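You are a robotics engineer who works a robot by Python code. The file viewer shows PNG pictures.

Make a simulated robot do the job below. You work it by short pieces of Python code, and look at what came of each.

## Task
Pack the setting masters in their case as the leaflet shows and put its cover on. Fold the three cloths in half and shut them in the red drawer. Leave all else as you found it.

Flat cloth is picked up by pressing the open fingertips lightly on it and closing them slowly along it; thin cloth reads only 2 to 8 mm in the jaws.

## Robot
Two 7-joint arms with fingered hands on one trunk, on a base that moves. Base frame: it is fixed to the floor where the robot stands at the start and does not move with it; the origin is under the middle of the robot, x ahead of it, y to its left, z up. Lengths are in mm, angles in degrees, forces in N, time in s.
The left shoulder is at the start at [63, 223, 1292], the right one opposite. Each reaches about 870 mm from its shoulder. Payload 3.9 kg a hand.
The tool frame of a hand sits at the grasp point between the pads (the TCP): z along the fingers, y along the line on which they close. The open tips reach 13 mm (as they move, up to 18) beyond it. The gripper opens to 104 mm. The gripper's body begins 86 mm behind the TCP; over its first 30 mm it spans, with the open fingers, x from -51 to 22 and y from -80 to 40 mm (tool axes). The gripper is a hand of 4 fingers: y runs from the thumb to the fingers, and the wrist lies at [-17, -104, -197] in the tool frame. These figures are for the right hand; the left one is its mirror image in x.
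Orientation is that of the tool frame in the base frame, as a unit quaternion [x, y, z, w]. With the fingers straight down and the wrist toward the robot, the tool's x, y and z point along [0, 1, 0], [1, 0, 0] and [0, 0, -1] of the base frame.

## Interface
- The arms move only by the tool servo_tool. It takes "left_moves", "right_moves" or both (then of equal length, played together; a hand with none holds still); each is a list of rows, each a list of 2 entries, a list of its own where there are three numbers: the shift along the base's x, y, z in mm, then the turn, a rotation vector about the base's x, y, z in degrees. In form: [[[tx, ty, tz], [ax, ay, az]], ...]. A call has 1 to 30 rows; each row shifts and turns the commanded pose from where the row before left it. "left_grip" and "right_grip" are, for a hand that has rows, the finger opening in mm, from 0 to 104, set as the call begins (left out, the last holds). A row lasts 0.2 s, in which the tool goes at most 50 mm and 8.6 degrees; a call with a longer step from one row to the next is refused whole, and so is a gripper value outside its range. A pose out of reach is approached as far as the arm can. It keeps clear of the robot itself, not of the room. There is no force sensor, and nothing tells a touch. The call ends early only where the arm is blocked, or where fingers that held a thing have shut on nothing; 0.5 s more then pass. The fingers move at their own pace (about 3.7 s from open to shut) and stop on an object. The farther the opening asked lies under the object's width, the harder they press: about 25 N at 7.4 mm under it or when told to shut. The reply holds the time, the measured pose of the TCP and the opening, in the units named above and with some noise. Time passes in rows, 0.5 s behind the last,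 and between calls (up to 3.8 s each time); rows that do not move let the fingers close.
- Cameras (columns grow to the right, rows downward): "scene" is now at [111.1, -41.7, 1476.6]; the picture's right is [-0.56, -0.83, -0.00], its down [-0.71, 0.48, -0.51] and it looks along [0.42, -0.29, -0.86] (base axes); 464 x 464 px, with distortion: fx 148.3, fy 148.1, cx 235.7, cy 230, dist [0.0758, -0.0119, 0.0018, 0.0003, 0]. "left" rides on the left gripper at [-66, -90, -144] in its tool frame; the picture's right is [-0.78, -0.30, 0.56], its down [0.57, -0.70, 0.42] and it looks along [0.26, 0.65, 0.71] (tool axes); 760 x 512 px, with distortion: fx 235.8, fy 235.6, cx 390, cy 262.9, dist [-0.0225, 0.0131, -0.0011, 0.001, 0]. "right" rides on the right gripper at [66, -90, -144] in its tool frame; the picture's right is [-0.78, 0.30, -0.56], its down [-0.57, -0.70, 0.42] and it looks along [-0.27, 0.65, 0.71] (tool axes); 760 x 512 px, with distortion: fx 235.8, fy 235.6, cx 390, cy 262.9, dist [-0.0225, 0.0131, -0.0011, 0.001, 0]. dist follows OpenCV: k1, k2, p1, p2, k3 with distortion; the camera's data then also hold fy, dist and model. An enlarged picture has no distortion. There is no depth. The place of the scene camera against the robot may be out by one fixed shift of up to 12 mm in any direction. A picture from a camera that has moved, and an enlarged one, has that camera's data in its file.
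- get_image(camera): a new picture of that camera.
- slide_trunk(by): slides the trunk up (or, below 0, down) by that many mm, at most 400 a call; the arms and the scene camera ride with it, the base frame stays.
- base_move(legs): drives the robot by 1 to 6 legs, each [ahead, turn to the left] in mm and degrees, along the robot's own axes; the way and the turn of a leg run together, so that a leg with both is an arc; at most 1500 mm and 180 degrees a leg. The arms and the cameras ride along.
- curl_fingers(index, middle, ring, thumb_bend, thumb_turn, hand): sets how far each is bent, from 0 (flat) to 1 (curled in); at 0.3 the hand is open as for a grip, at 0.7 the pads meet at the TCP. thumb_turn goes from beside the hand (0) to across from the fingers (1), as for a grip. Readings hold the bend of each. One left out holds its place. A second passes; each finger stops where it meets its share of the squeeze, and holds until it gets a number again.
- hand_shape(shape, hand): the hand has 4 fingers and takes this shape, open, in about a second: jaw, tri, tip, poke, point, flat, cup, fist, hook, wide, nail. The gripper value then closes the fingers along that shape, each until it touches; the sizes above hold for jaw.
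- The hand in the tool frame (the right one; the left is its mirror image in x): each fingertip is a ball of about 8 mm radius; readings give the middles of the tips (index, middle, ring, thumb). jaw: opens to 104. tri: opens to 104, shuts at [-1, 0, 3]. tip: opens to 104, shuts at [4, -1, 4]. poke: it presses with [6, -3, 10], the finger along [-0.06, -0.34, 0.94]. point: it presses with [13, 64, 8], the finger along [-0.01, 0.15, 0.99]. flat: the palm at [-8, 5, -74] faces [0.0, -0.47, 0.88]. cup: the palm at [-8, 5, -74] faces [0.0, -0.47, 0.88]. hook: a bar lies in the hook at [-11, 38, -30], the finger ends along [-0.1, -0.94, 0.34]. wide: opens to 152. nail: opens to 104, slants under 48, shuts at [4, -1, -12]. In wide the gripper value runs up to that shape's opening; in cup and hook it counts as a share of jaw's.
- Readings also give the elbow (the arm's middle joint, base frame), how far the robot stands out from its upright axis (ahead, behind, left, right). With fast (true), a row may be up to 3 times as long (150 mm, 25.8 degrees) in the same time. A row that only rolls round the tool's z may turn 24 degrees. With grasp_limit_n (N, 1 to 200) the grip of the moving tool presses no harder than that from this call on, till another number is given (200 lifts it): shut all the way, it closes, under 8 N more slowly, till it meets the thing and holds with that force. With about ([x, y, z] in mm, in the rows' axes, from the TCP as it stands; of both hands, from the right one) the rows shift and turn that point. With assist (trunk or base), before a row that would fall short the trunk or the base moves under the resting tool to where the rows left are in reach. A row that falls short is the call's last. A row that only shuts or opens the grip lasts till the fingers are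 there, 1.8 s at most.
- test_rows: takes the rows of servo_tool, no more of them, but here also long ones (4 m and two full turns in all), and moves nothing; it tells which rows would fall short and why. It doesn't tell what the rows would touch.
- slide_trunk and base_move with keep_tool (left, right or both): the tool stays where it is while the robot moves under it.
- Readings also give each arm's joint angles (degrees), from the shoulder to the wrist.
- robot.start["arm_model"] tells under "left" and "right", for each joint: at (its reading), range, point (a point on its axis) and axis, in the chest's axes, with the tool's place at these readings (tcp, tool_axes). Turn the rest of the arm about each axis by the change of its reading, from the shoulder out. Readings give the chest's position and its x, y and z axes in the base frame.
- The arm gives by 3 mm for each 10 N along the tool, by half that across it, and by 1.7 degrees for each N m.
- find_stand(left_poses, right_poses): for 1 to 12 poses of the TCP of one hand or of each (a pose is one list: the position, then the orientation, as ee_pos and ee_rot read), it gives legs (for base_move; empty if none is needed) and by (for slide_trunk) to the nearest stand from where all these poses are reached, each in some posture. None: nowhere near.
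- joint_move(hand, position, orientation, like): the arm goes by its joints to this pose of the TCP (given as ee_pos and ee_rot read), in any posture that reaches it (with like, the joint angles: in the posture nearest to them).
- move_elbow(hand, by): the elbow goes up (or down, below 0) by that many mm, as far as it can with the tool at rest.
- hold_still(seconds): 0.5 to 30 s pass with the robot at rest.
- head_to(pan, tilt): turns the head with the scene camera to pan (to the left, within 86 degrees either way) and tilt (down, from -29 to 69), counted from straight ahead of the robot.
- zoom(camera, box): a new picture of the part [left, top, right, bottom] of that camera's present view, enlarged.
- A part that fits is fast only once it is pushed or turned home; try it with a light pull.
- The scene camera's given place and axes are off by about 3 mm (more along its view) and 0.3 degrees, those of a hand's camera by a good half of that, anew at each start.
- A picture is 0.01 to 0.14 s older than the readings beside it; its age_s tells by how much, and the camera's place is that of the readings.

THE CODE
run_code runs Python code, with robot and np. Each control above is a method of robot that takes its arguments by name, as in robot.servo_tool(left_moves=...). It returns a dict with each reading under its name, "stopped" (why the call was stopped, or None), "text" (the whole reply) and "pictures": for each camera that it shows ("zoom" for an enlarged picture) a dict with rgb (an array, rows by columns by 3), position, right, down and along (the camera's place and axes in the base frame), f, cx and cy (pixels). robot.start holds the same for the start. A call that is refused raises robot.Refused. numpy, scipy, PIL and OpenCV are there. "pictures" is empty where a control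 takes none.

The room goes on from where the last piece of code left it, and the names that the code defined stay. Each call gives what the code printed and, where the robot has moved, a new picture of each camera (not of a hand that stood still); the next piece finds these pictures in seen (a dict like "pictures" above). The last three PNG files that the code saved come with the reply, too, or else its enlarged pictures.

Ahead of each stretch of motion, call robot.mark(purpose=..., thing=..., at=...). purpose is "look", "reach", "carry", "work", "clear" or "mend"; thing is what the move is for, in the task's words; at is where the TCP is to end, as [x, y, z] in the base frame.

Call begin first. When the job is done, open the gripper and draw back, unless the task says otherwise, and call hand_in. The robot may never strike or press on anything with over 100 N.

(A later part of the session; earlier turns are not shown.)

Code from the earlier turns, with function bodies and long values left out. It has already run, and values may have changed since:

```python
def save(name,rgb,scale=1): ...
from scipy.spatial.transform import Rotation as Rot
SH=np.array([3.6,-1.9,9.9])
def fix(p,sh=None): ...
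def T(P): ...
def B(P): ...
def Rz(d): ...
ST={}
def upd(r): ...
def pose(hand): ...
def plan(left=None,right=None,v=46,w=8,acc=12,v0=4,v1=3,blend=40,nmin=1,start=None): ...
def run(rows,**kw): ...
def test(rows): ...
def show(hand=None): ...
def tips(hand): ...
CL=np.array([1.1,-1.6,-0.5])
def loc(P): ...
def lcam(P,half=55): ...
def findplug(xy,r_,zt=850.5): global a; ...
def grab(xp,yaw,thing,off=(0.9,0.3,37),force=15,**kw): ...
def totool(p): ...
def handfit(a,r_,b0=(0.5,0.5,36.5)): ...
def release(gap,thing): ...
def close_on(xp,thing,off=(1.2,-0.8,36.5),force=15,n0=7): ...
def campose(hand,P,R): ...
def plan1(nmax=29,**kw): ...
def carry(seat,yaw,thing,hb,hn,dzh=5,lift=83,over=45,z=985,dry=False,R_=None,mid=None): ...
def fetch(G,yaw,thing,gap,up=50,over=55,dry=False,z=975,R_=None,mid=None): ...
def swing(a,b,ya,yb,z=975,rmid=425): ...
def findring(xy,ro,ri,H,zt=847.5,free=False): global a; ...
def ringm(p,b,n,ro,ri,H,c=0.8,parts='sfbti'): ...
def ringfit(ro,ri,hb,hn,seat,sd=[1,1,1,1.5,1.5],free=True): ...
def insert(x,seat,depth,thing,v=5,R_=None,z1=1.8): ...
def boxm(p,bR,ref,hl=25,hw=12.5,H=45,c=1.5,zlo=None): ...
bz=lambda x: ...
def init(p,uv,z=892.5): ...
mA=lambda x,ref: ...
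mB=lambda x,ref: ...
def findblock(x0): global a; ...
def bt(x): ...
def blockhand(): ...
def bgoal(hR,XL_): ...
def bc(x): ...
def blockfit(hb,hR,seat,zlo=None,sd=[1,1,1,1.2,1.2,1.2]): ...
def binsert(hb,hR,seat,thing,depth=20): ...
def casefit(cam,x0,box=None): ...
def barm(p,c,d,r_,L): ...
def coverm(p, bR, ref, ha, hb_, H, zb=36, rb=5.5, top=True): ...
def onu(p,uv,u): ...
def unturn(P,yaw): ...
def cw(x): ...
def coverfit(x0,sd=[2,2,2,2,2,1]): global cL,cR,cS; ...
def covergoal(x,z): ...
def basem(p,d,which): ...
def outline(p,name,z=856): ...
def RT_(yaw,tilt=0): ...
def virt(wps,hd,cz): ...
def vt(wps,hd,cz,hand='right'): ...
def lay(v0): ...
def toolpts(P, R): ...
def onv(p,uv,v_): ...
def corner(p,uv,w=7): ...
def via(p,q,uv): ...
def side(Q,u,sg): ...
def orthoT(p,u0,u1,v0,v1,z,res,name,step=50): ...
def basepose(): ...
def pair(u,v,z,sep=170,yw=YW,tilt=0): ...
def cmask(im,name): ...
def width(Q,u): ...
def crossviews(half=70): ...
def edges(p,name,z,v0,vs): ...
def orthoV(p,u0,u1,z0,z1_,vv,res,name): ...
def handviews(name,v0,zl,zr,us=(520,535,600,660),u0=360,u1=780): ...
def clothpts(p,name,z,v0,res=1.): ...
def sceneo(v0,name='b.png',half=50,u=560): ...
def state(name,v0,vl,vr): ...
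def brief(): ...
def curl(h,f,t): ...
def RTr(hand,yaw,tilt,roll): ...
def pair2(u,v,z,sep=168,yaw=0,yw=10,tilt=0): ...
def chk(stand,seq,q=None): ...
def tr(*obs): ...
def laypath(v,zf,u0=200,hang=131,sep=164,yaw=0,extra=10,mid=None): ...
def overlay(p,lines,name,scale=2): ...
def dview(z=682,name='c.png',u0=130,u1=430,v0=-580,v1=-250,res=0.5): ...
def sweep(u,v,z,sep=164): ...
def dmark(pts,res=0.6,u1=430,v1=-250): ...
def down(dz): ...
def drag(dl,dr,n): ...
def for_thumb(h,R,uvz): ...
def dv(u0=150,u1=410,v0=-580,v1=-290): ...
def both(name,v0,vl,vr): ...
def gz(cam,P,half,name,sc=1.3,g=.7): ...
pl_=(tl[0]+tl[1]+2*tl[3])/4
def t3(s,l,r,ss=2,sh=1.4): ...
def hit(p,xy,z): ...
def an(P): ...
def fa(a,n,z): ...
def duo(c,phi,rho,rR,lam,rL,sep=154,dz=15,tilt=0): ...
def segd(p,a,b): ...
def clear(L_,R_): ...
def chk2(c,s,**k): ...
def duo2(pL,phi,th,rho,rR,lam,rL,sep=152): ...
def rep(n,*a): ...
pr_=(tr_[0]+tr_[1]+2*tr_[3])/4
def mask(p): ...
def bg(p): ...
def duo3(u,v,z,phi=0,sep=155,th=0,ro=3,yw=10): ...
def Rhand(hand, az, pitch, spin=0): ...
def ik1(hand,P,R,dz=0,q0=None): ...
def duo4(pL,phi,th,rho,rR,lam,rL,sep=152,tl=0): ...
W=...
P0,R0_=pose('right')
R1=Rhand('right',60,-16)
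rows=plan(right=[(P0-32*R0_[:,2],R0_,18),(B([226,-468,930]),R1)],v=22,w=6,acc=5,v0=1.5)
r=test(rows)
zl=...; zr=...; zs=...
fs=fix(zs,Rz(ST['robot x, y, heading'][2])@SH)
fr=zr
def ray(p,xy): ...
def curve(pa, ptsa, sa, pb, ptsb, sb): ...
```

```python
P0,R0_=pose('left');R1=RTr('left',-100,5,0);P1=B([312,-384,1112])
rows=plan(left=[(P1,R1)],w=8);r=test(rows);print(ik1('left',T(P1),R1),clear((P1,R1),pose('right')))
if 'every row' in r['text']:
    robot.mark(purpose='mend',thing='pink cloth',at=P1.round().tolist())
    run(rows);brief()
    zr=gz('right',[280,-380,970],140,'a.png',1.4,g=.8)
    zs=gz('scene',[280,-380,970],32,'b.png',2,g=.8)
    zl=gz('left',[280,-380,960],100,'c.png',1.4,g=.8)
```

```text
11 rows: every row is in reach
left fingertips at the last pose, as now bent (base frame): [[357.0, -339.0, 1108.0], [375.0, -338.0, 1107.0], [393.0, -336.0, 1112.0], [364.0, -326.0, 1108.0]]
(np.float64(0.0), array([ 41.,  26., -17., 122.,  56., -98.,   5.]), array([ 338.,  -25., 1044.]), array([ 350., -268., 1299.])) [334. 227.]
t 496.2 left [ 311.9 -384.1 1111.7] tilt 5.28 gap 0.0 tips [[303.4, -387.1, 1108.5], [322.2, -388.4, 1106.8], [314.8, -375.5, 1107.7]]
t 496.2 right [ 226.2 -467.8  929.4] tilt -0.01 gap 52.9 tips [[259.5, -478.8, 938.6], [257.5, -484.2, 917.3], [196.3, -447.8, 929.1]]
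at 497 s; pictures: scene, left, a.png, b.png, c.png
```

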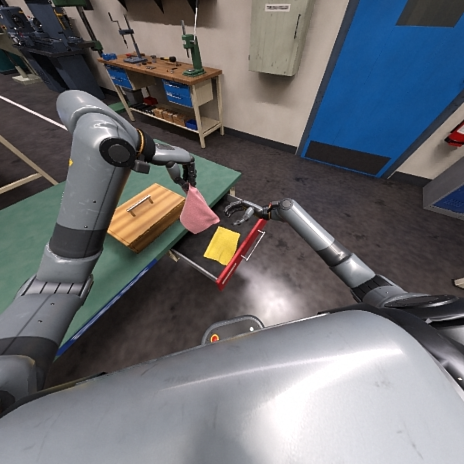

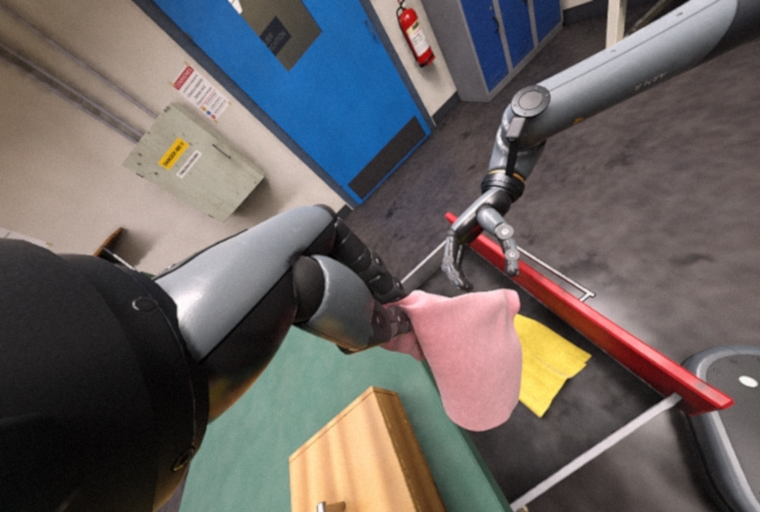

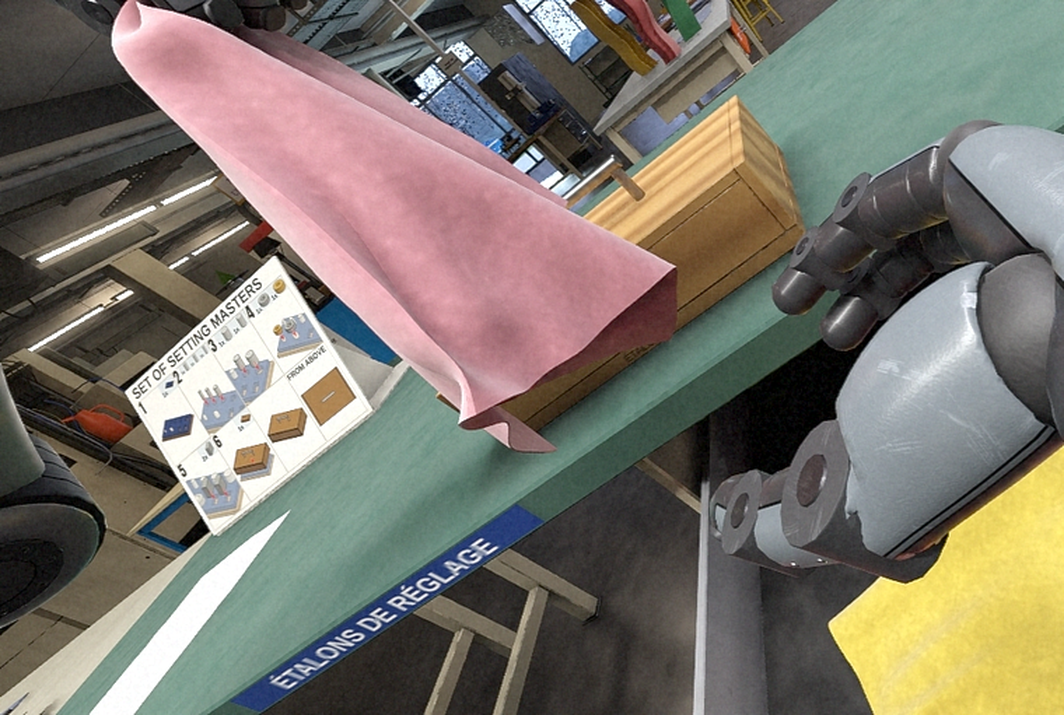

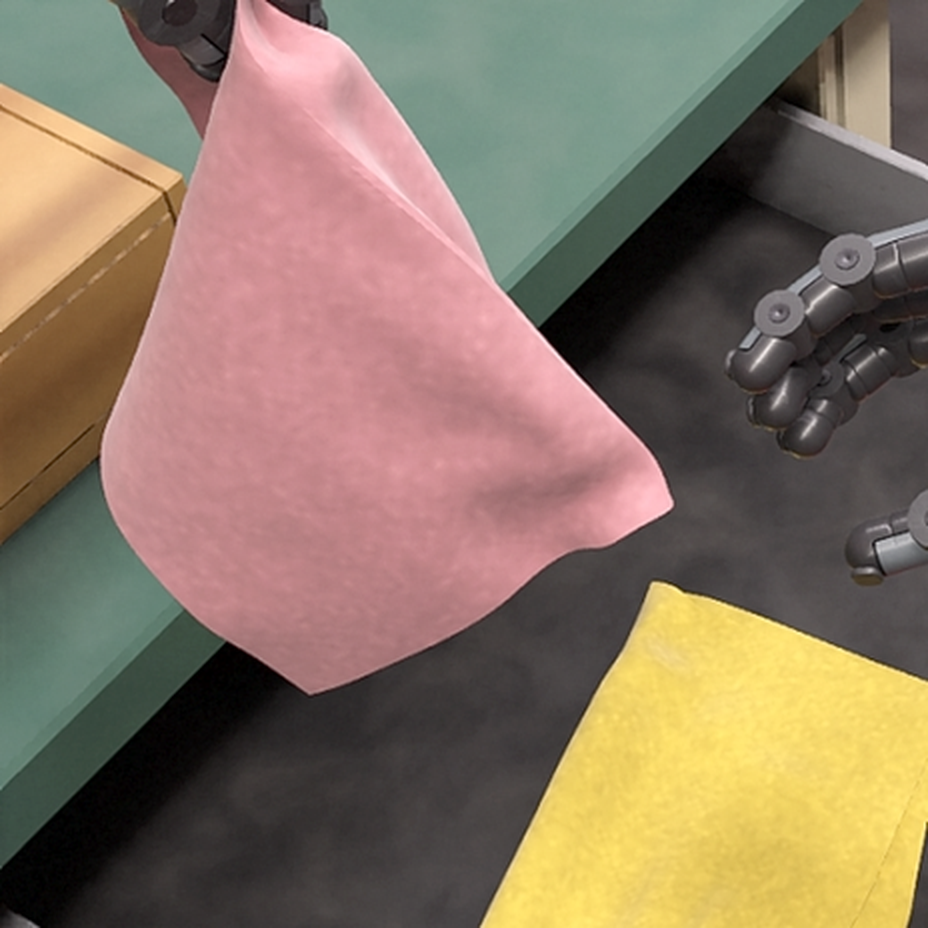

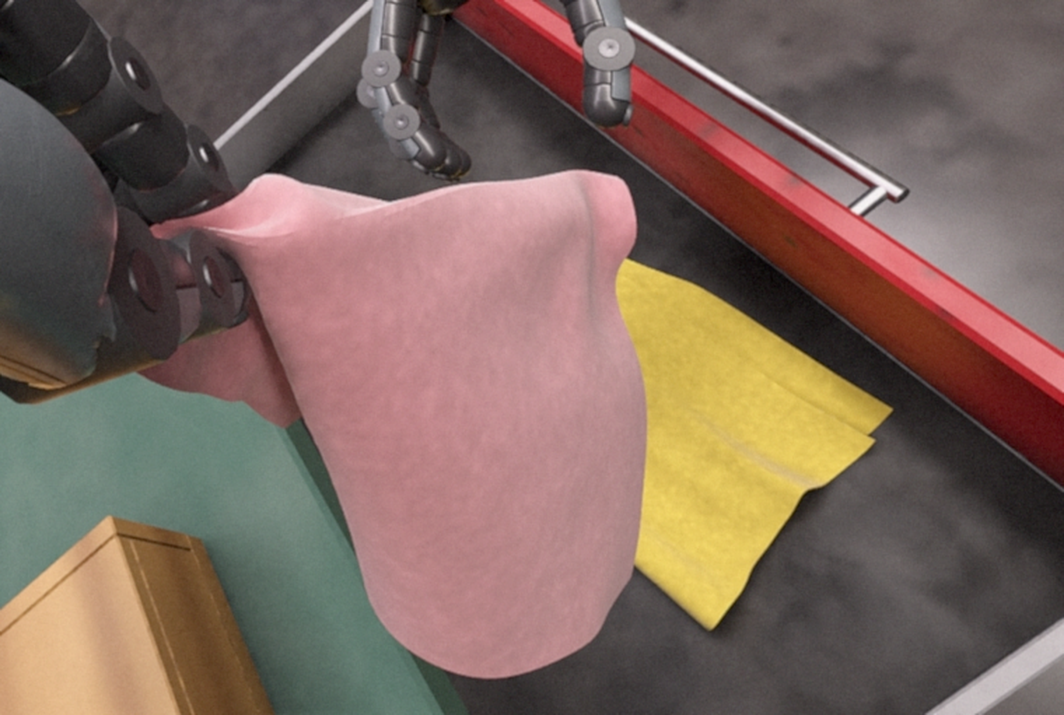

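```python
fs=fix(zs,Rz(ST['robot x, y, heading'][2])@SH);fl=fix(zl,pose('left')[1]@CL);fr=zr
pL=T(pose('left')[0]+pose('left')[1]@pl_);print(pL)
NR=rep('NR',(311,694),(633,570),(555,450));rep('NR sr',(311,694),None,(555,450))
nub=rep('nub',(674,505),(625,180),(459,424))
def on_sphere(p,xy,c,r):
    o,d=ray(p,xy);b=(o-c)@d;D=b*b-((o-c)@(o-c)-r*r);return [(o+d*(-b+s*np.sqrt(max(D,0)))).round() for s in(-1,1)]
for xy,r_ in(((530,390),165),((590,340),175),((677,267),185),((675,335),205)): print(xy,on_sphere(fr,np.array(xy)/1.4,pL,r_))
Rr=Rz(-54);lo=Rr@np.array([-.02,-.82,.57]);sh=Rr@np.array([-.04,.44,.9]);G=NR+17*(lo+sh);print(G,lo,sh)
Rg=Rhand('right',40,-8);print(ik1('right',G,Rg))
pre=B(G)-60*Rg[:,2];print(T(pre),T(pre+Rg@[66,-90,-144]),T(B(G)+Rg@[66,-90,-144]))
```

```text
[ 313.2 -381.3 1107.2]
NR [ 303.  -329.3  919.1] [2.9, 2.8, 0.6] 195
NR sr [ 301.9 -331.4  920. ] [1.0, 1.0] 194
nub [ 221.8 -395.7  986.4] [4.5, 3.9, 1.3] 152
(530, 390) [array([ 211., -426.,  986.]), array([ 311., -342.,  947.])]
(590, 340) [array([ 205., -452.,  989.]), array([ 344., -359.,  936.])]
(677, 267) [array([ 208., -478.,  990.]), array([ 365., -412.,  932.])]
(675, 335) [array([ 177., -481.,  991.]), array([ 354., -388.,  906.])]
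[ 297.2 -332.3  944.1] [-0.7 -0.5  0.6] [0.3 0.3 0.9]
(np.float64(0.0), array([-14.,  -1., -27., 119.,  45., -36.,  36.]), array([-222., -199.,  929.]), array([  79., -380.,  955.]))
[ 251.7 -370.5  952.4] [  91.6 -387.3 1037.8] [ 137.1 -349.1 1029.5]
at 497 s; pictures: none, as the robot has not moved
```

```python
G=np.array([297.,-333,940]);Rg=Rhand('right',50,0)
rows=plan(right=[(B(G)-70*Rg[:,2]-[0,0,6],Rg,30),(B(G),Rg)],v=26,w=6,acc=7);r=test(rows)
if 'every row' in r['text']:
    robot.mark(purpose='reach',thing='pink cloth',at=B(G).round().tolist())
    run(rows,right_grip=44);brief();show('right')
    zr=gz('right',G+[0,0,10],100,'a.png',1.4,g=.8)
    zs=gz('scene',G,20,'b.png',2,g=.8)
    zl=gz('left',G,70,'c.png',1.2,g=.8)
```

```text
9 rows: every row is in reach
right fingertips at the last pose, as now bent (base frame): [[374.0, -302.0, 950.0], [374.0, -302.0, 929.0], [372.0, -304.0, 907.0], [313.0, -265.0, 940.0]]
t 498.9 left [ 312.1 -383.8 1111.8] tilt 5.28 gap 0.0 tips [[303.6, -386.8, 1108.6], [322.3, -388.1, 1106.9], [314.9, -375.2, 1107.8]]
t 498.9 right [ 297.1 -333.5  940. ] tilt -0.08 gap 43.7 tips [[322.1, -350.3, 949.0], [322.5, -349.7, 928.9], [276.0, -312.0, 939.9]]
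right [ 342.1 -287.1  940. ] yaw -31.9 z-axis [30.3 48.6] gap 43.7 q [0.9, 24.1, -32.6, 113.7, 83.4, -21.5, 29.2] elbow [-202.1, -373.0, 946.0]
base [-87.1, -52.9, -36.9] chest [-86.2, -51.5, 1215.6] t 498.9
at 499 s; pictures: scene, right, a.png, b.png, c.png
```

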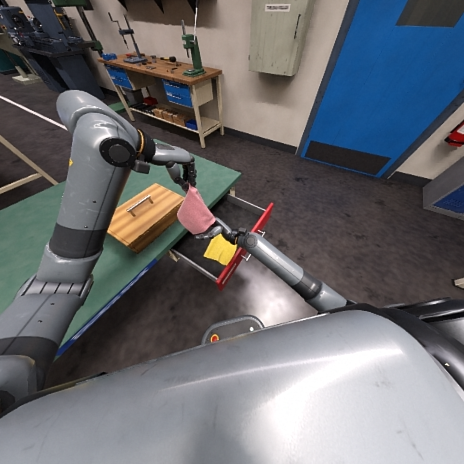

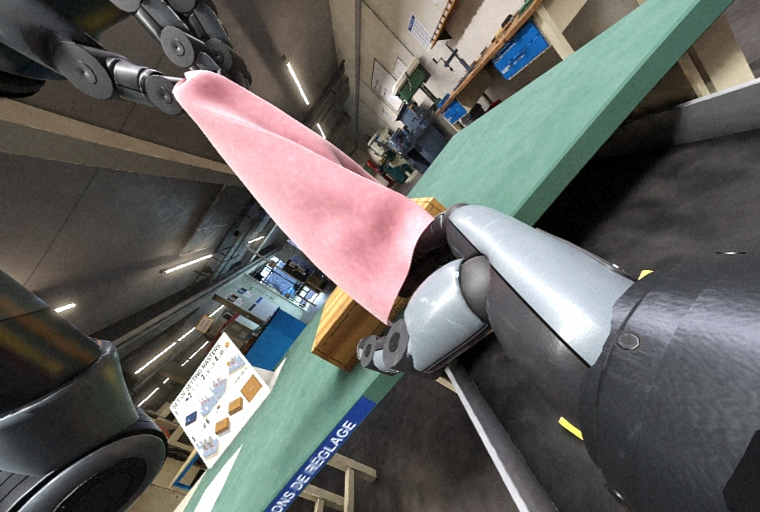

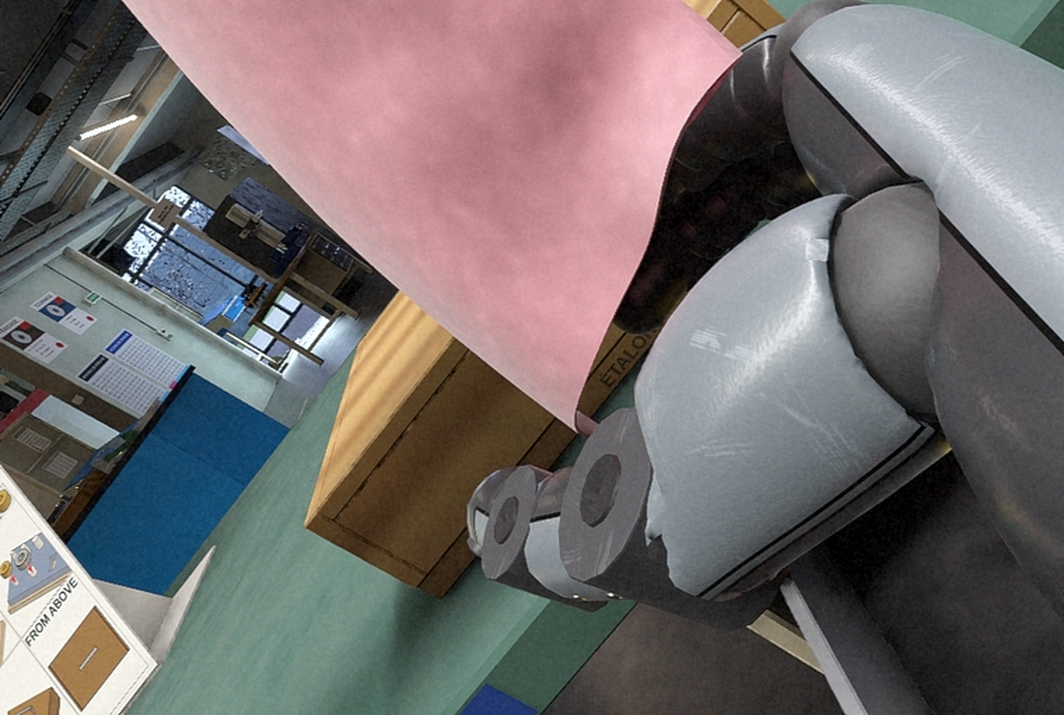

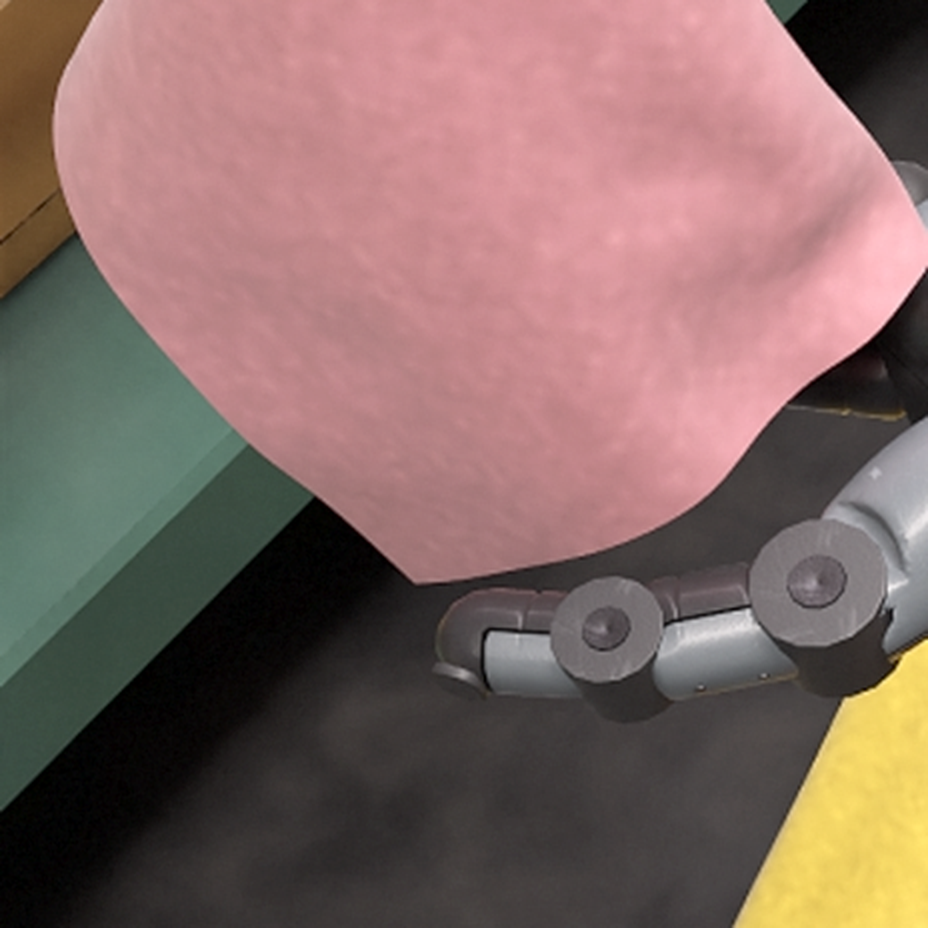

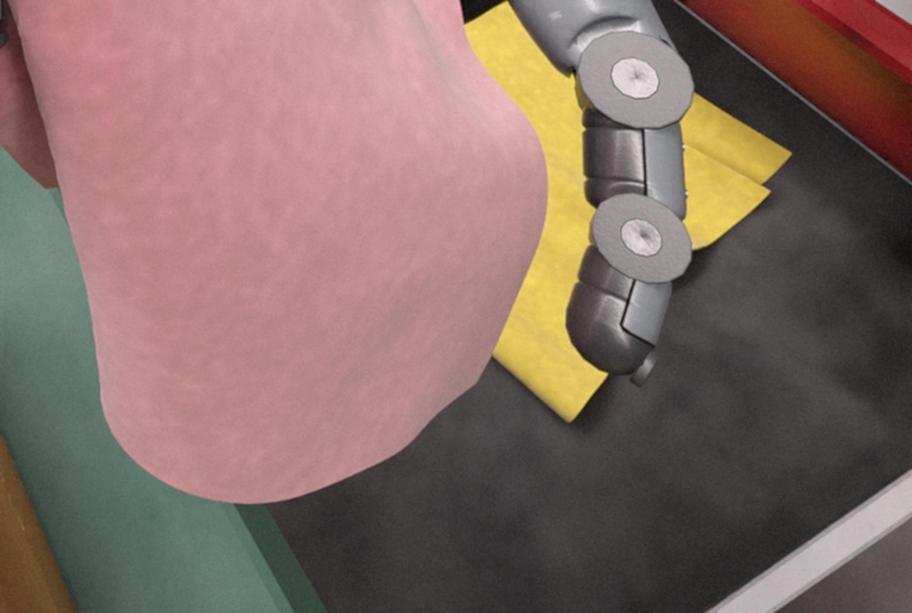

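```python
fs=fix(zs,Rz(ST['robot x, y, heading'][2])@SH);fl=fix(zl,pose('left')[1]@CL);fr=zr
X,e=tr((fs,(416/2,583/2)),(fl,(476/1.2,384/1.2)));print(X,e)
Xt,e=tr((fs,(474/2,628/2)),(fl,(607/1.2,325/1.2)),(fr,(503/1.4,505/1.4)));print('thumb',Xt,e,T(tips('right'))[3])
P0,R0_=pose('right');print('corner in tool',(R0_.T@(B(X)-P0)).round(1),'thumb',(R0_.T@(B(Xt)-P0)).round(1))
E=curve(fl,[(510,305),(535,240),(548,190)],1.2,fs,[(416,583),(500,573),(600,552),(700,502),(790,400)],2);print((B(E)-P0)@R0_)
E=curve(fl,[(440,410),(405,450),(340,483)],1.2,fs,[(416,583),(320,497),(245,440),(150,330),(80,230)],2);print((B(E)-P0)@R0_)
```

```text
[ 307.1 -323.4  922.5] [3.4, 3.4]
thumb [ 274.4 -313.3  945.8] [3.6, 2.1, 2.0] [ 276.  -312.   939.9]
corner in tool [-17.5   1.2  14.2] thumb [  5.8 -30.3   0.7]
(510, 305) [ 288.  -325.3  941. ] 0.1
(535, 240) [ 273.  -330.7  950.3] 0.0
(548, 190) [ 262.8 -335.8  956.4] 0.1
[[  1.  -12.2   0.4]
 [ 10.2 -20.2 -13.5]
 [ 16.3 -24.7 -24. ]]
(440, 410) [ 310.9 -312.   977.5] 0.0
(405, 450) [ 309.7 -301.8 1038. ] 0.5
(340, 483) [ 324.9 -307.1 1023.6] 2.2
[[ 37.6  -3.4  25.2]
 [ 98.1 -11.   32.1]
 [ 83.7   4.1  37.9]]
at 499 s; pictures: none, as the robot has not moved
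```

```python
d=R0_@np.array([8.,-3,5])
r=upd(robot.servo_tool(right_moves=[[(d/2).tolist(),[0,0,0]],[(d/2).tolist(),[0,0,0]],[[0,0,0],[0,0,0]]],right_grip=0,grasp_limit_n=15))
brief();print(ST['right_bend'])
zs=gz('scene',[290,-345,960],26,'b.png',2,g=.8)
zl=gz('left',[290,-345,960],90,'c.png',1.2,g=.8)
zr=gz('right',[290,-345,960],120,'a.png',1.2,g=.6)
```

```text
t 500.4 left [ 312.1 -383.9 1111.8] tilt 5.28 gap 0.0 tips [[303.6, -386.9, 1108.6], [322.3, -388.2, 1106.9], [314.9, -375.3, 1107.8]]
t 500.4 right [ 297.8 -327.2  948.2] tilt 0.01 gap 20.8 tips [[314.0, -334.9, 957.0], [311.3, -334.1, 936.8], [283.2, -311.1, 948.1]]
[0.63, 0.64, 0.64, 0.6, 1.0]
at 507 s; pictures: scene, right, b.png, c.png, a.png
```

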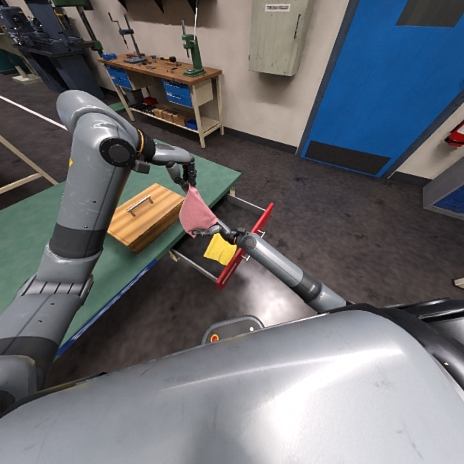

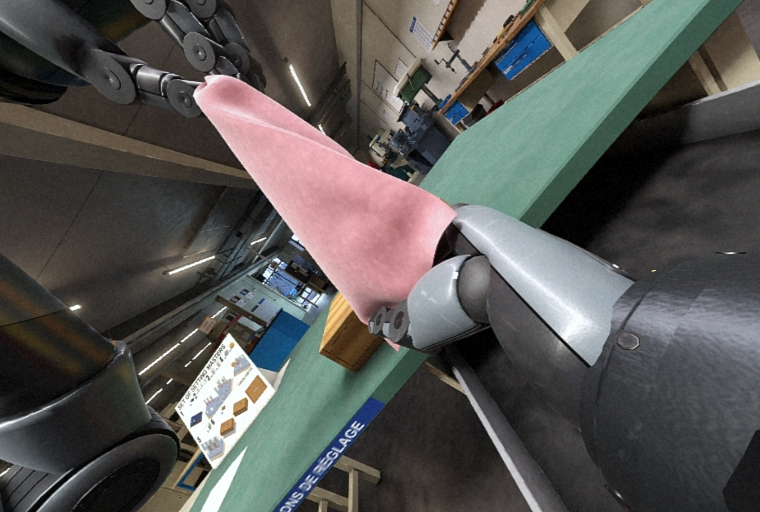

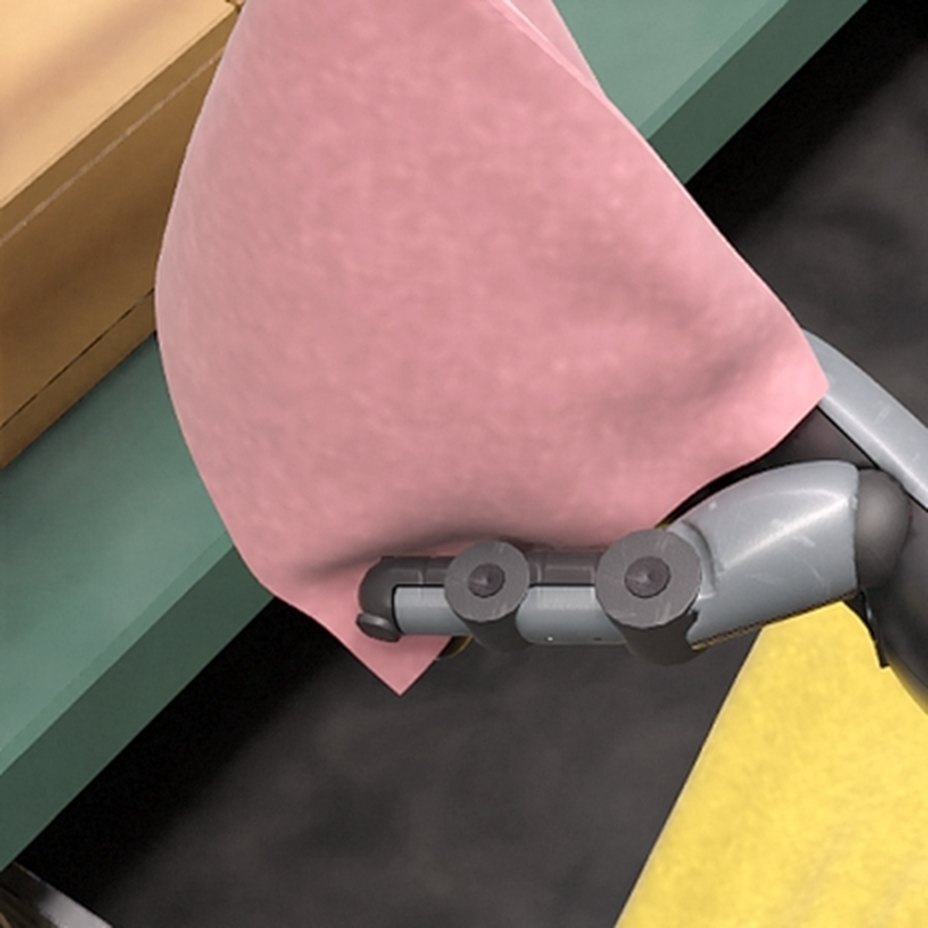

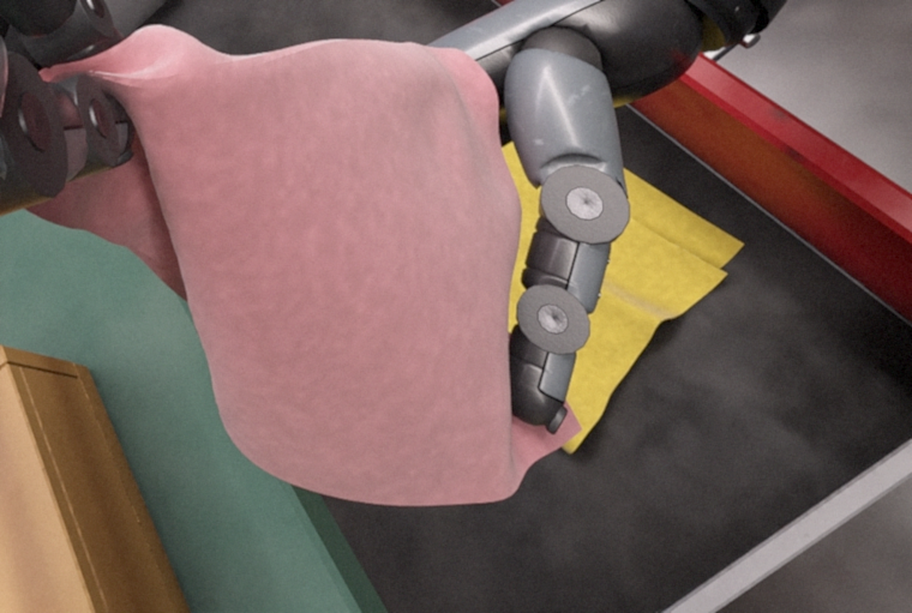

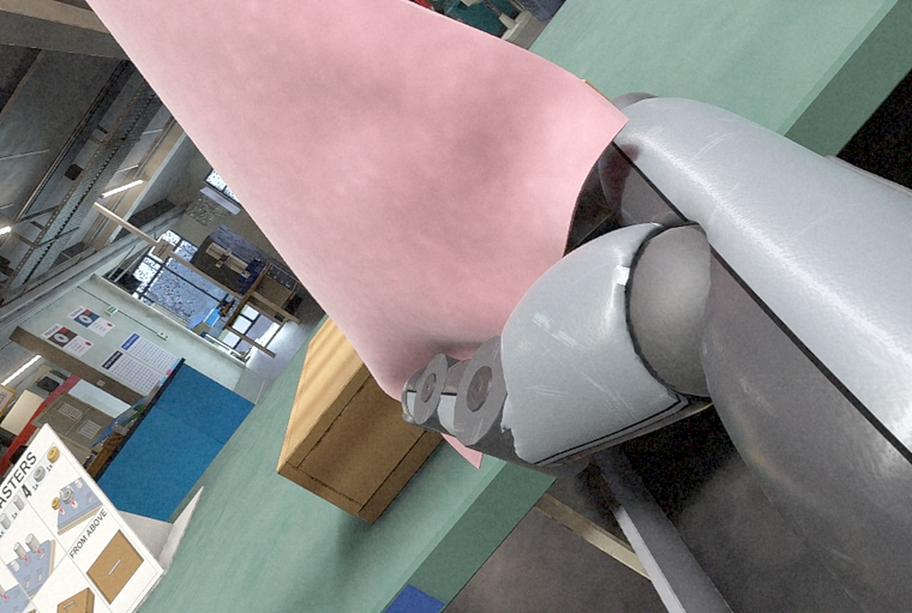

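```python
r=robot.get_image(camera='scene');print([k for k in r if k!='pictures'][:8])
if 'right_finger_gap' in r: upd(r)
brief();print(ST['right_bend'],ST["right joints allow a turn about the tool's z of"])
for sp in(90,-90):
    R=Rhand('right',35,0,sp);print(sp,T(R[:,0]).round(2),T(R[:,1]).round(2))
for sg in(1,-1):
    q=ST['right_joint angles']
    for P,az,p,sp in(([285,-370,1000],45,-5,35),([272,-420,1070],35,-12,85),([268,-445,1115],28,-20,135),([268,-450,1125],25,-20,165)):
        o=ik1('right',P,Rhand('right',az,p,sg*sp),q0=q);q=o[1];print(sg*sp,*o)
for az,p in((-150,-15),(-130,-15),(-110,-15)): print('L',az,*ik1('left',[285,-410,935],Rhand('left',az,p)))
```

```text
['stopped', 'text', 'taken']
t 500.4 left [ 312.1 -383.9 1111.8] tilt 5.28 gap 0.0 tips [[303.6, -386.9, 1108.6], [322.3, -388.2, 1106.9], [314.9, -375.3, 1107.8]]
t 500.4 right [ 297.8 -327.2  948.2] tilt 0.01 gap 20.8 tips [[314.0, -334.9, 957.0], [311.3, -334.1, 936.8], [283.2, -311.1, 948.1]]
[0.63, 0.64, 0.64, 0.6, 1.0] [0.0, 0.0]
90 [ 0.6 -0.8  0. ] [ 0. -0. -1.]
-90 [-0.6  0.8  0. ] [ 0. -0.  1.]
35 0.0 [  2.  15. -25. 127.  41. -59.  94.] [-221. -316.  934.] [  82. -439. 1063.]
85 0.0 [  27.   20.  -14.  124.   60. -101.  152.] [-141. -418.  985.] [ 117. -497. 1211.]
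135 110.5 [  47.   21.   -5.   84.   88. -114.  171.] [ -74. -467. 1061.] [ 159. -572. 1263.]
165 126.5 [  92.   17.  -80.    3.  163. -114.  171.] [  45. -436. 1242.] [ 154. -609. 1233.]
-35 0.0 [ -2.  10. -14. 112. 104. -41. -24.] [-220. -289.  929.] [  88. -460.  944.]
-85 0.0 [ 11.   8.   1. 106. 115. -65. -67.] [-169. -333.  939.] [ 101. -550. 1008.]
-135 0.0 [ 28.  17.   4. 100. 115. -86. -95.] [-130. -418.  988.] [ 126. -617. 1125.]
-165 0.0 [  36.   21.    2.   98.  112.  -96. -114.] [-117. -450. 1019.] [ 141. -625. 1183.]
L -150 0.0 [  6.   7.  -6. 106.  73. -65.  20.] [177.  47. 932.] [ 402. -223.  970.]
L -130 0.0 [ -8.  -3. -11. 117.  49. -51.  30.] [ 90.  60. 926.] [ 330. -194.  970.]
L -110 0.0 [-21. -17. -22. 120.  20. -35.  39.] [ -2.  46. 949.] [ 254. -191.  970.]
at 512 s; pictures: none, as the robot has not moved
```

```python
WL=[(B([348,-258,1078]),RTr('left',-78,0,-10),35),(B([330,-290,1035]),RTr('left',-55,0,-35),0)]
WR=[(B([262,-400,1000]),Rhand('right',48,-3,-18),35),(B([264,-425,1065]),Rhand('right',38,-12,-85),25),(B([268,-445,1115]),Rhand('right',30,-20,-150),0)]
r1=plan(left=WL[:1],right=WR[:1],v=24,w=7,v1=10)
st={'left':WL[0][:2],'right':WR[0][:2]}
r2=plan(left=WL[1:],right=WR[1:],v=24,w=8.2,v0=8,start=st)
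rows={k:r1[k]+r2[k] for k in r1};r=test(rows)
def sim(rows):
    S={h:list(pose(h)) for h in('left','right')};out=[]
    for i in range(len(next(iter(rows.values())))):
        for h in S:
            if h+'_moves' in rows:
                m=rows[h+'_moves'][i];S[h]=[S[h][0]+m[0],Rot.from_rotvec(np.radians(m[1])).as_matrix()@S[h][1]]
        out.append((round(np.linalg.norm(S['left'][0]-S['right'][0])),int(clear(S['left'],S['right']).min())))
    return out
o=sim(rows);print(o)
if 'every row' in r['text'] and max(x[0] for x in o)<196:
    robot.mark(purpose='mend',thing='pink cloth',at=WR[-1][0].round().tolist())
    run(rows);brief();print(ST['right_bend'])
    zs=gz('scene',[290,-370,1000],45,'b.png',1.8,g=.8)
```

```text
25 rows: every row is in reach
left fingertips at the last pose, as now bent (base frame): [[365.0, -248.0, 1036.0], [374.0, -237.0, 1025.0], [386.0, -223.0, 1019.0], [361.0, -234.0, 1032.0]]
right fingertips at the last pose, as now bent (base frame): [[327.0, -395.0, 1110.0], [338.0, -402.0, 1123.0], [346.0, -408.0, 1138.0], [336.0, -408.0, 1110.0]]
[(165, 161), (150, 169), (139, 185), (139, 204), (149, 228), (168, 253), (183, 270), (181, 271), (179, 271), (176, 265), (173, 258), (171, 252), (169, 245), (168, 239), (167, 233), (167, 227), (168, 222), (168, 216), (169, 212), (171, 207), (174, 204), (177, 201), (180, 199), (184, 197), (185, 197)]
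t 522.3 left [ 329.6 -290.7 1035.3] tilt 0.10 gap 0.0 tips [[325.1, -299.0, 1036.8], [335.7, -288.9, 1024.9], [323.3, -284.1, 1033.5]]
t 522.3 right [ 268.5 -445.9 1115. ] tilt 28.22 gap 0.0 tips [[267.0, -438.7, 1110.0], [276.8, -445.0, 1123.4], [274.3, -452.6, 1112.0]]
[0.7, 0.71, 0.72, 0.7, 1.0]
at 524 s; pictures: scene, right, left, b.png
```

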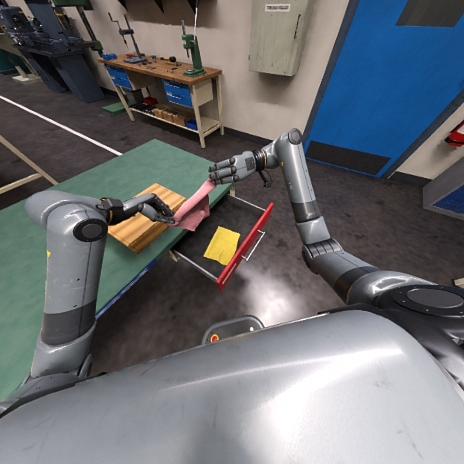

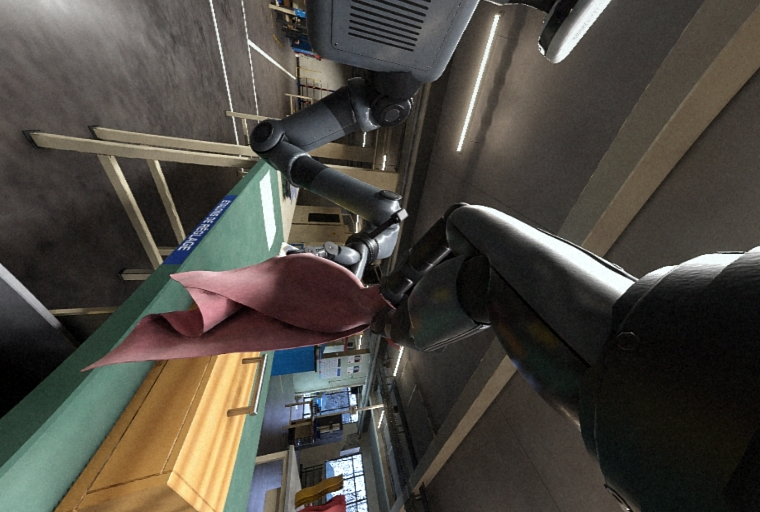

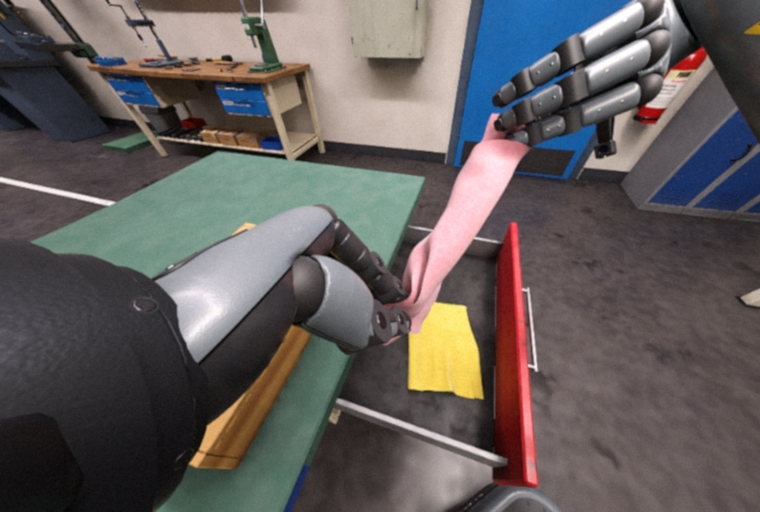

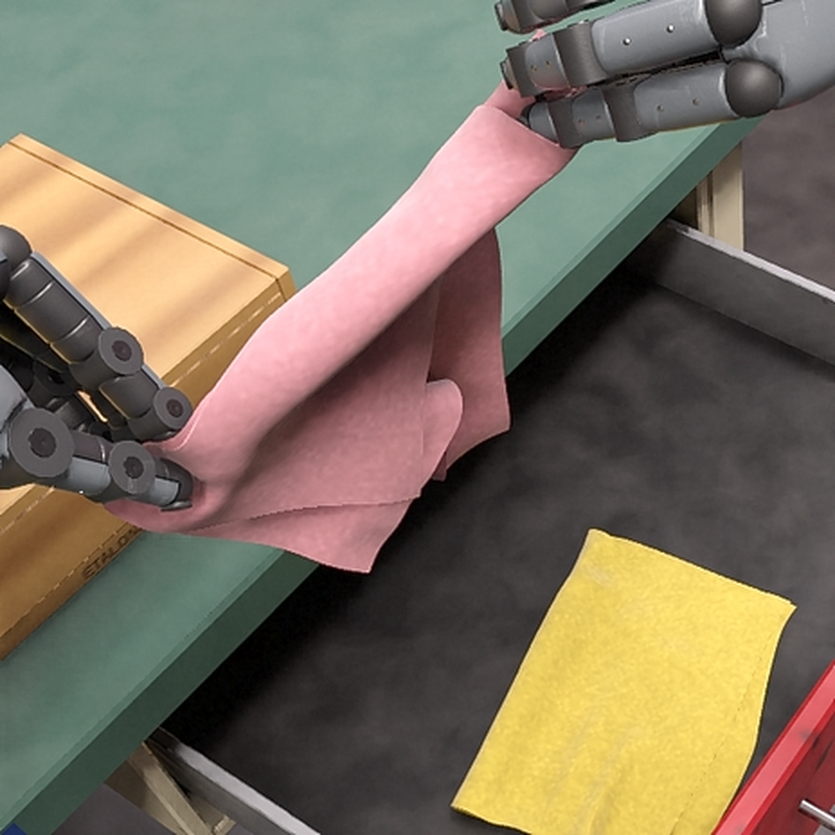

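```python
P0,R0_=pose('left');R1=Rhand('left',-130,-24);P1=B([335,-290,990])
rows=plan(left=[(P0-22*R0_[:,2],R0_,12),(P1,R1)],v=18,w=6,acc=5,v0=1.5)
rows['left_moves']=[[[0,0,.05],[0,0,0]]]*3+rows['left_moves'];r=test(rows);print(ik1('left',T(P1),R1))
if 'every row' in r['text']:
    robot.mark(purpose='mend',thing='pink cloth',at=P1.round().tolist())
    run(rows,left_grip=50);brief()
    zs=gz('scene',[270,-440,960],40,'b.png',2,g=.8)
    zl=gz('left',[270,-440,950],170,'c.png',1.4,g=.8)
    zr=gz('right',[270,-440,950],150,'a.png',1.4,g=.6)
```

```text
13 rows: every row is in reach
left fingertips at the last pose, as now bent (base frame): [[374.0, -246.0, 995.0], [375.0, -240.0, 978.0], [380.0, -228.0, 964.0], [364.0, -236.0, 989.0]]
(np.float64(0.0), array([-13.,  10.,   2., 135.,  56., -65.,  37.]), array([122., 132., 932.]), array([ 375.,  -80., 1055.]))
t 533.9 left [ 335.4 -289.4  990.1] tilt -0.00 gap 49.7 tips [[355.3, -317.1, 997.4], [361.0, -309.9, 978.6], [307.6, -269.2, 988.8]]
t 533.9 right [ 268.5 -445.7 1115.4] tilt 28.29 gap 0.0 tips [[266.9, -438.5, 1110.4], [276.8, -444.8, 1123.8], [274.2, -452.4, 1112.4]]
at 540 s; pictures: scene, left, b.png, c.png, a.png
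```

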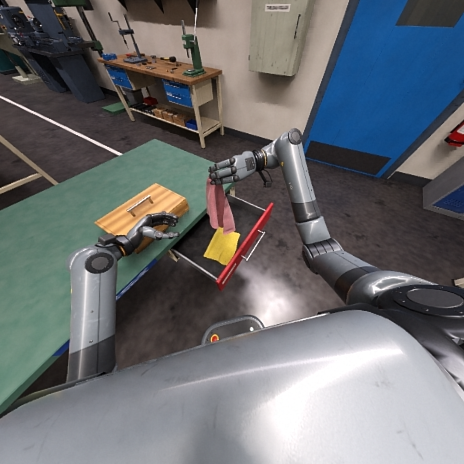

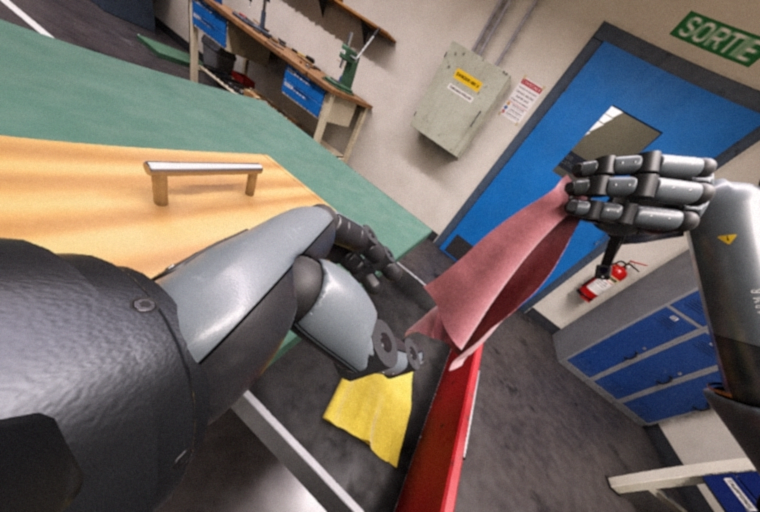

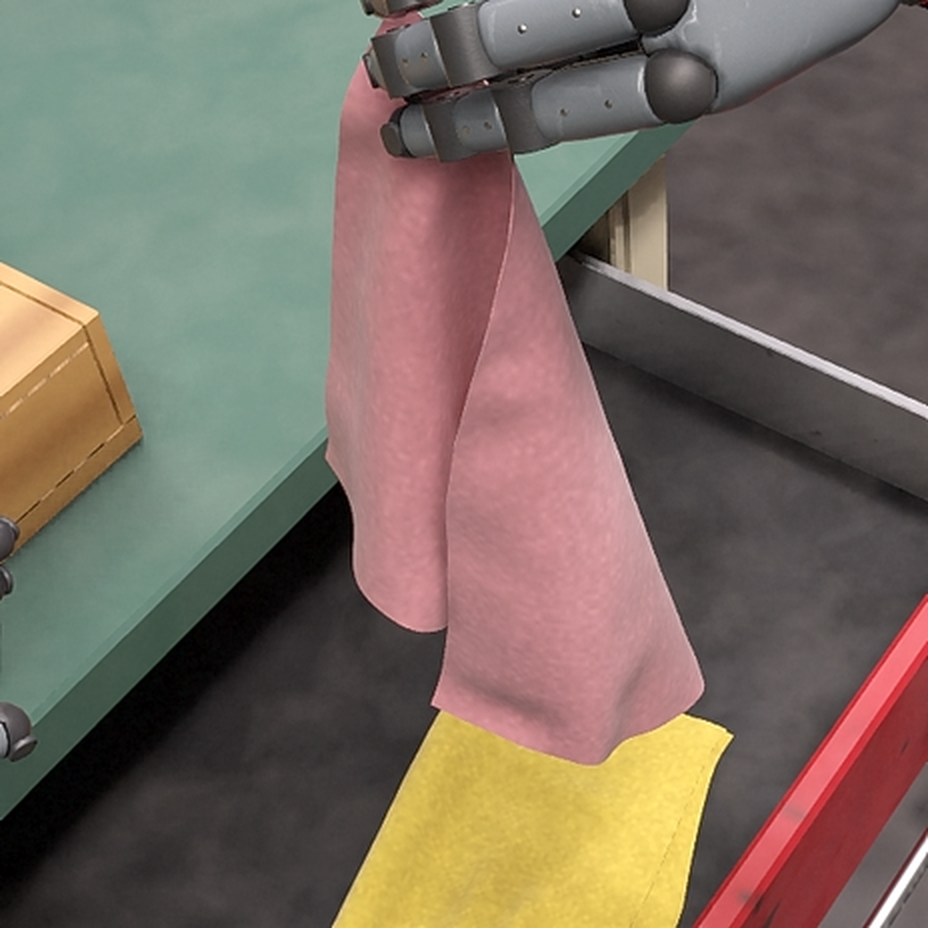

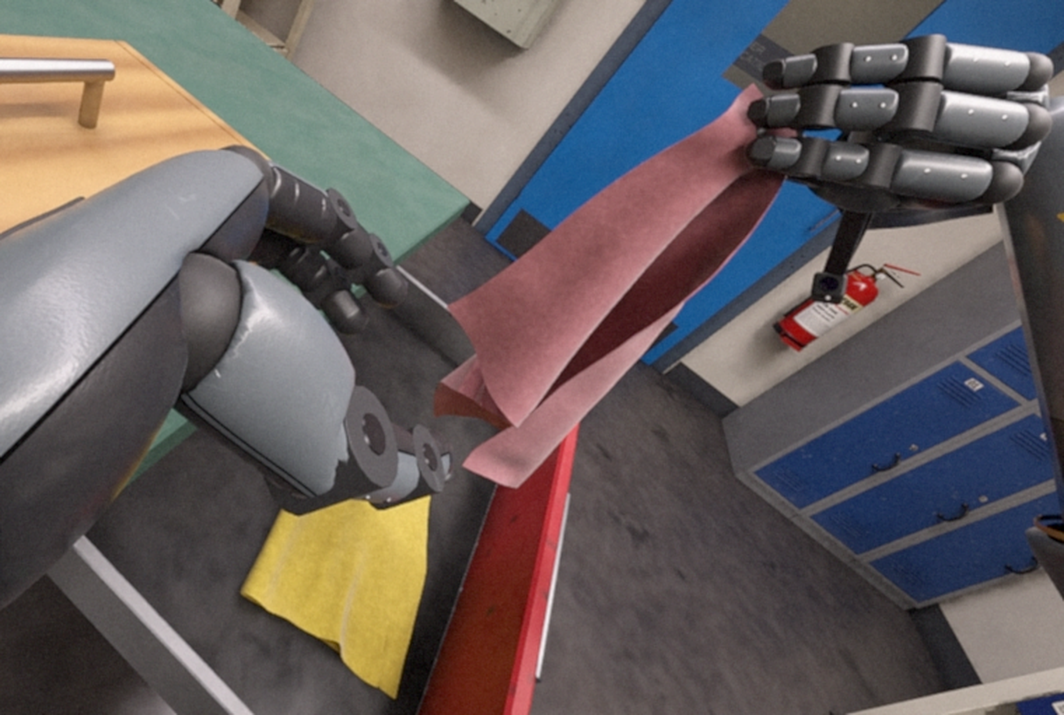

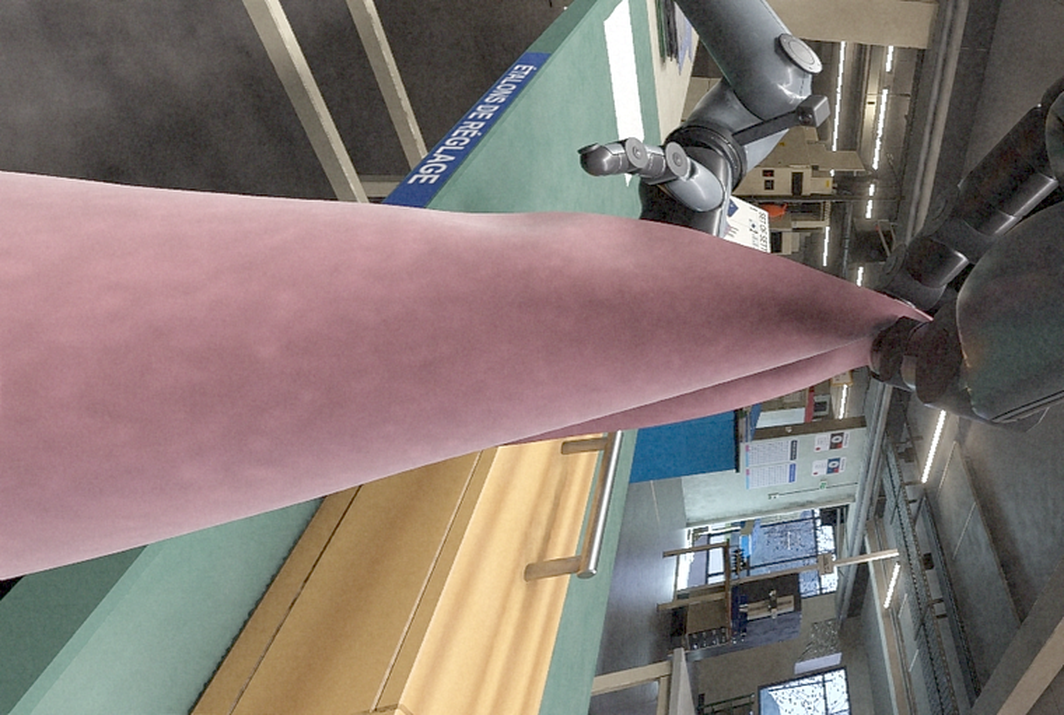

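```python
fs=fix(zs,Rz(ST['robot x, y, heading'][2])@SH);fl=fix(zl,pose('left')[1]@CL);fr=zr
pL=T(pose('right')[0]+pose('right')[1]@pr_);print(pL)
NL=rep('NL',(326,458),(447,305),None);FR=rep('FR',(432,705),(463,465),None)
print('long edge');E=curve(fl,[(465,330),(478,365),(495,400),(516,426)],1.4,fs,[(326,458),(345,490),(353,520),(353,570),(375,608),(405,627),(435,632)],2)
print('short edge/outline');E2=curve(fl,[(490,279),(530,247),(600,192),(680,142)],1.4,fs,[(326,458),(328,400),(333,280),(337,170),(347,90)],2)
z3=gz('left',NL,60,'c.png',1.2,g=.7);z4=gz('scene',NL+[0,0,0],14,'b.png',1.8,g=.8)
save('a.png',robot.get_image(camera='right')['pictures']['right']['rgb'],1.3)
```

```text
[ 273.9 -447.3 1113.5]
NL [ 335.1 -442.   934.3] [1.8, 1.8] 189
FR [ 261.9 -399.7  876.5] [4.1, 4.1] 242
long edge
(465, 330) [ 314.6 -429.7  934.2] 0.0
(478, 365) [ 296.  -408.6  933.8] 0.1
(495, 400) [ 275.6 -401.2  927.4] 0.0
(516, 426) [ 257.1 -403.9  923.7] 2.7
short edge/outline
(490, 279) [ 323.8 -437.7  970.4] 0.0
(530, 247) [ 318.2 -440.4 1002.2] 0.2
(600, 192) [ 309.7 -445.  1050.7] 0.2
(680, 142) [ 297.5 -443.2 1092.7] 0.0
at 550 s; pictures: c.png, b.png, a.png
```

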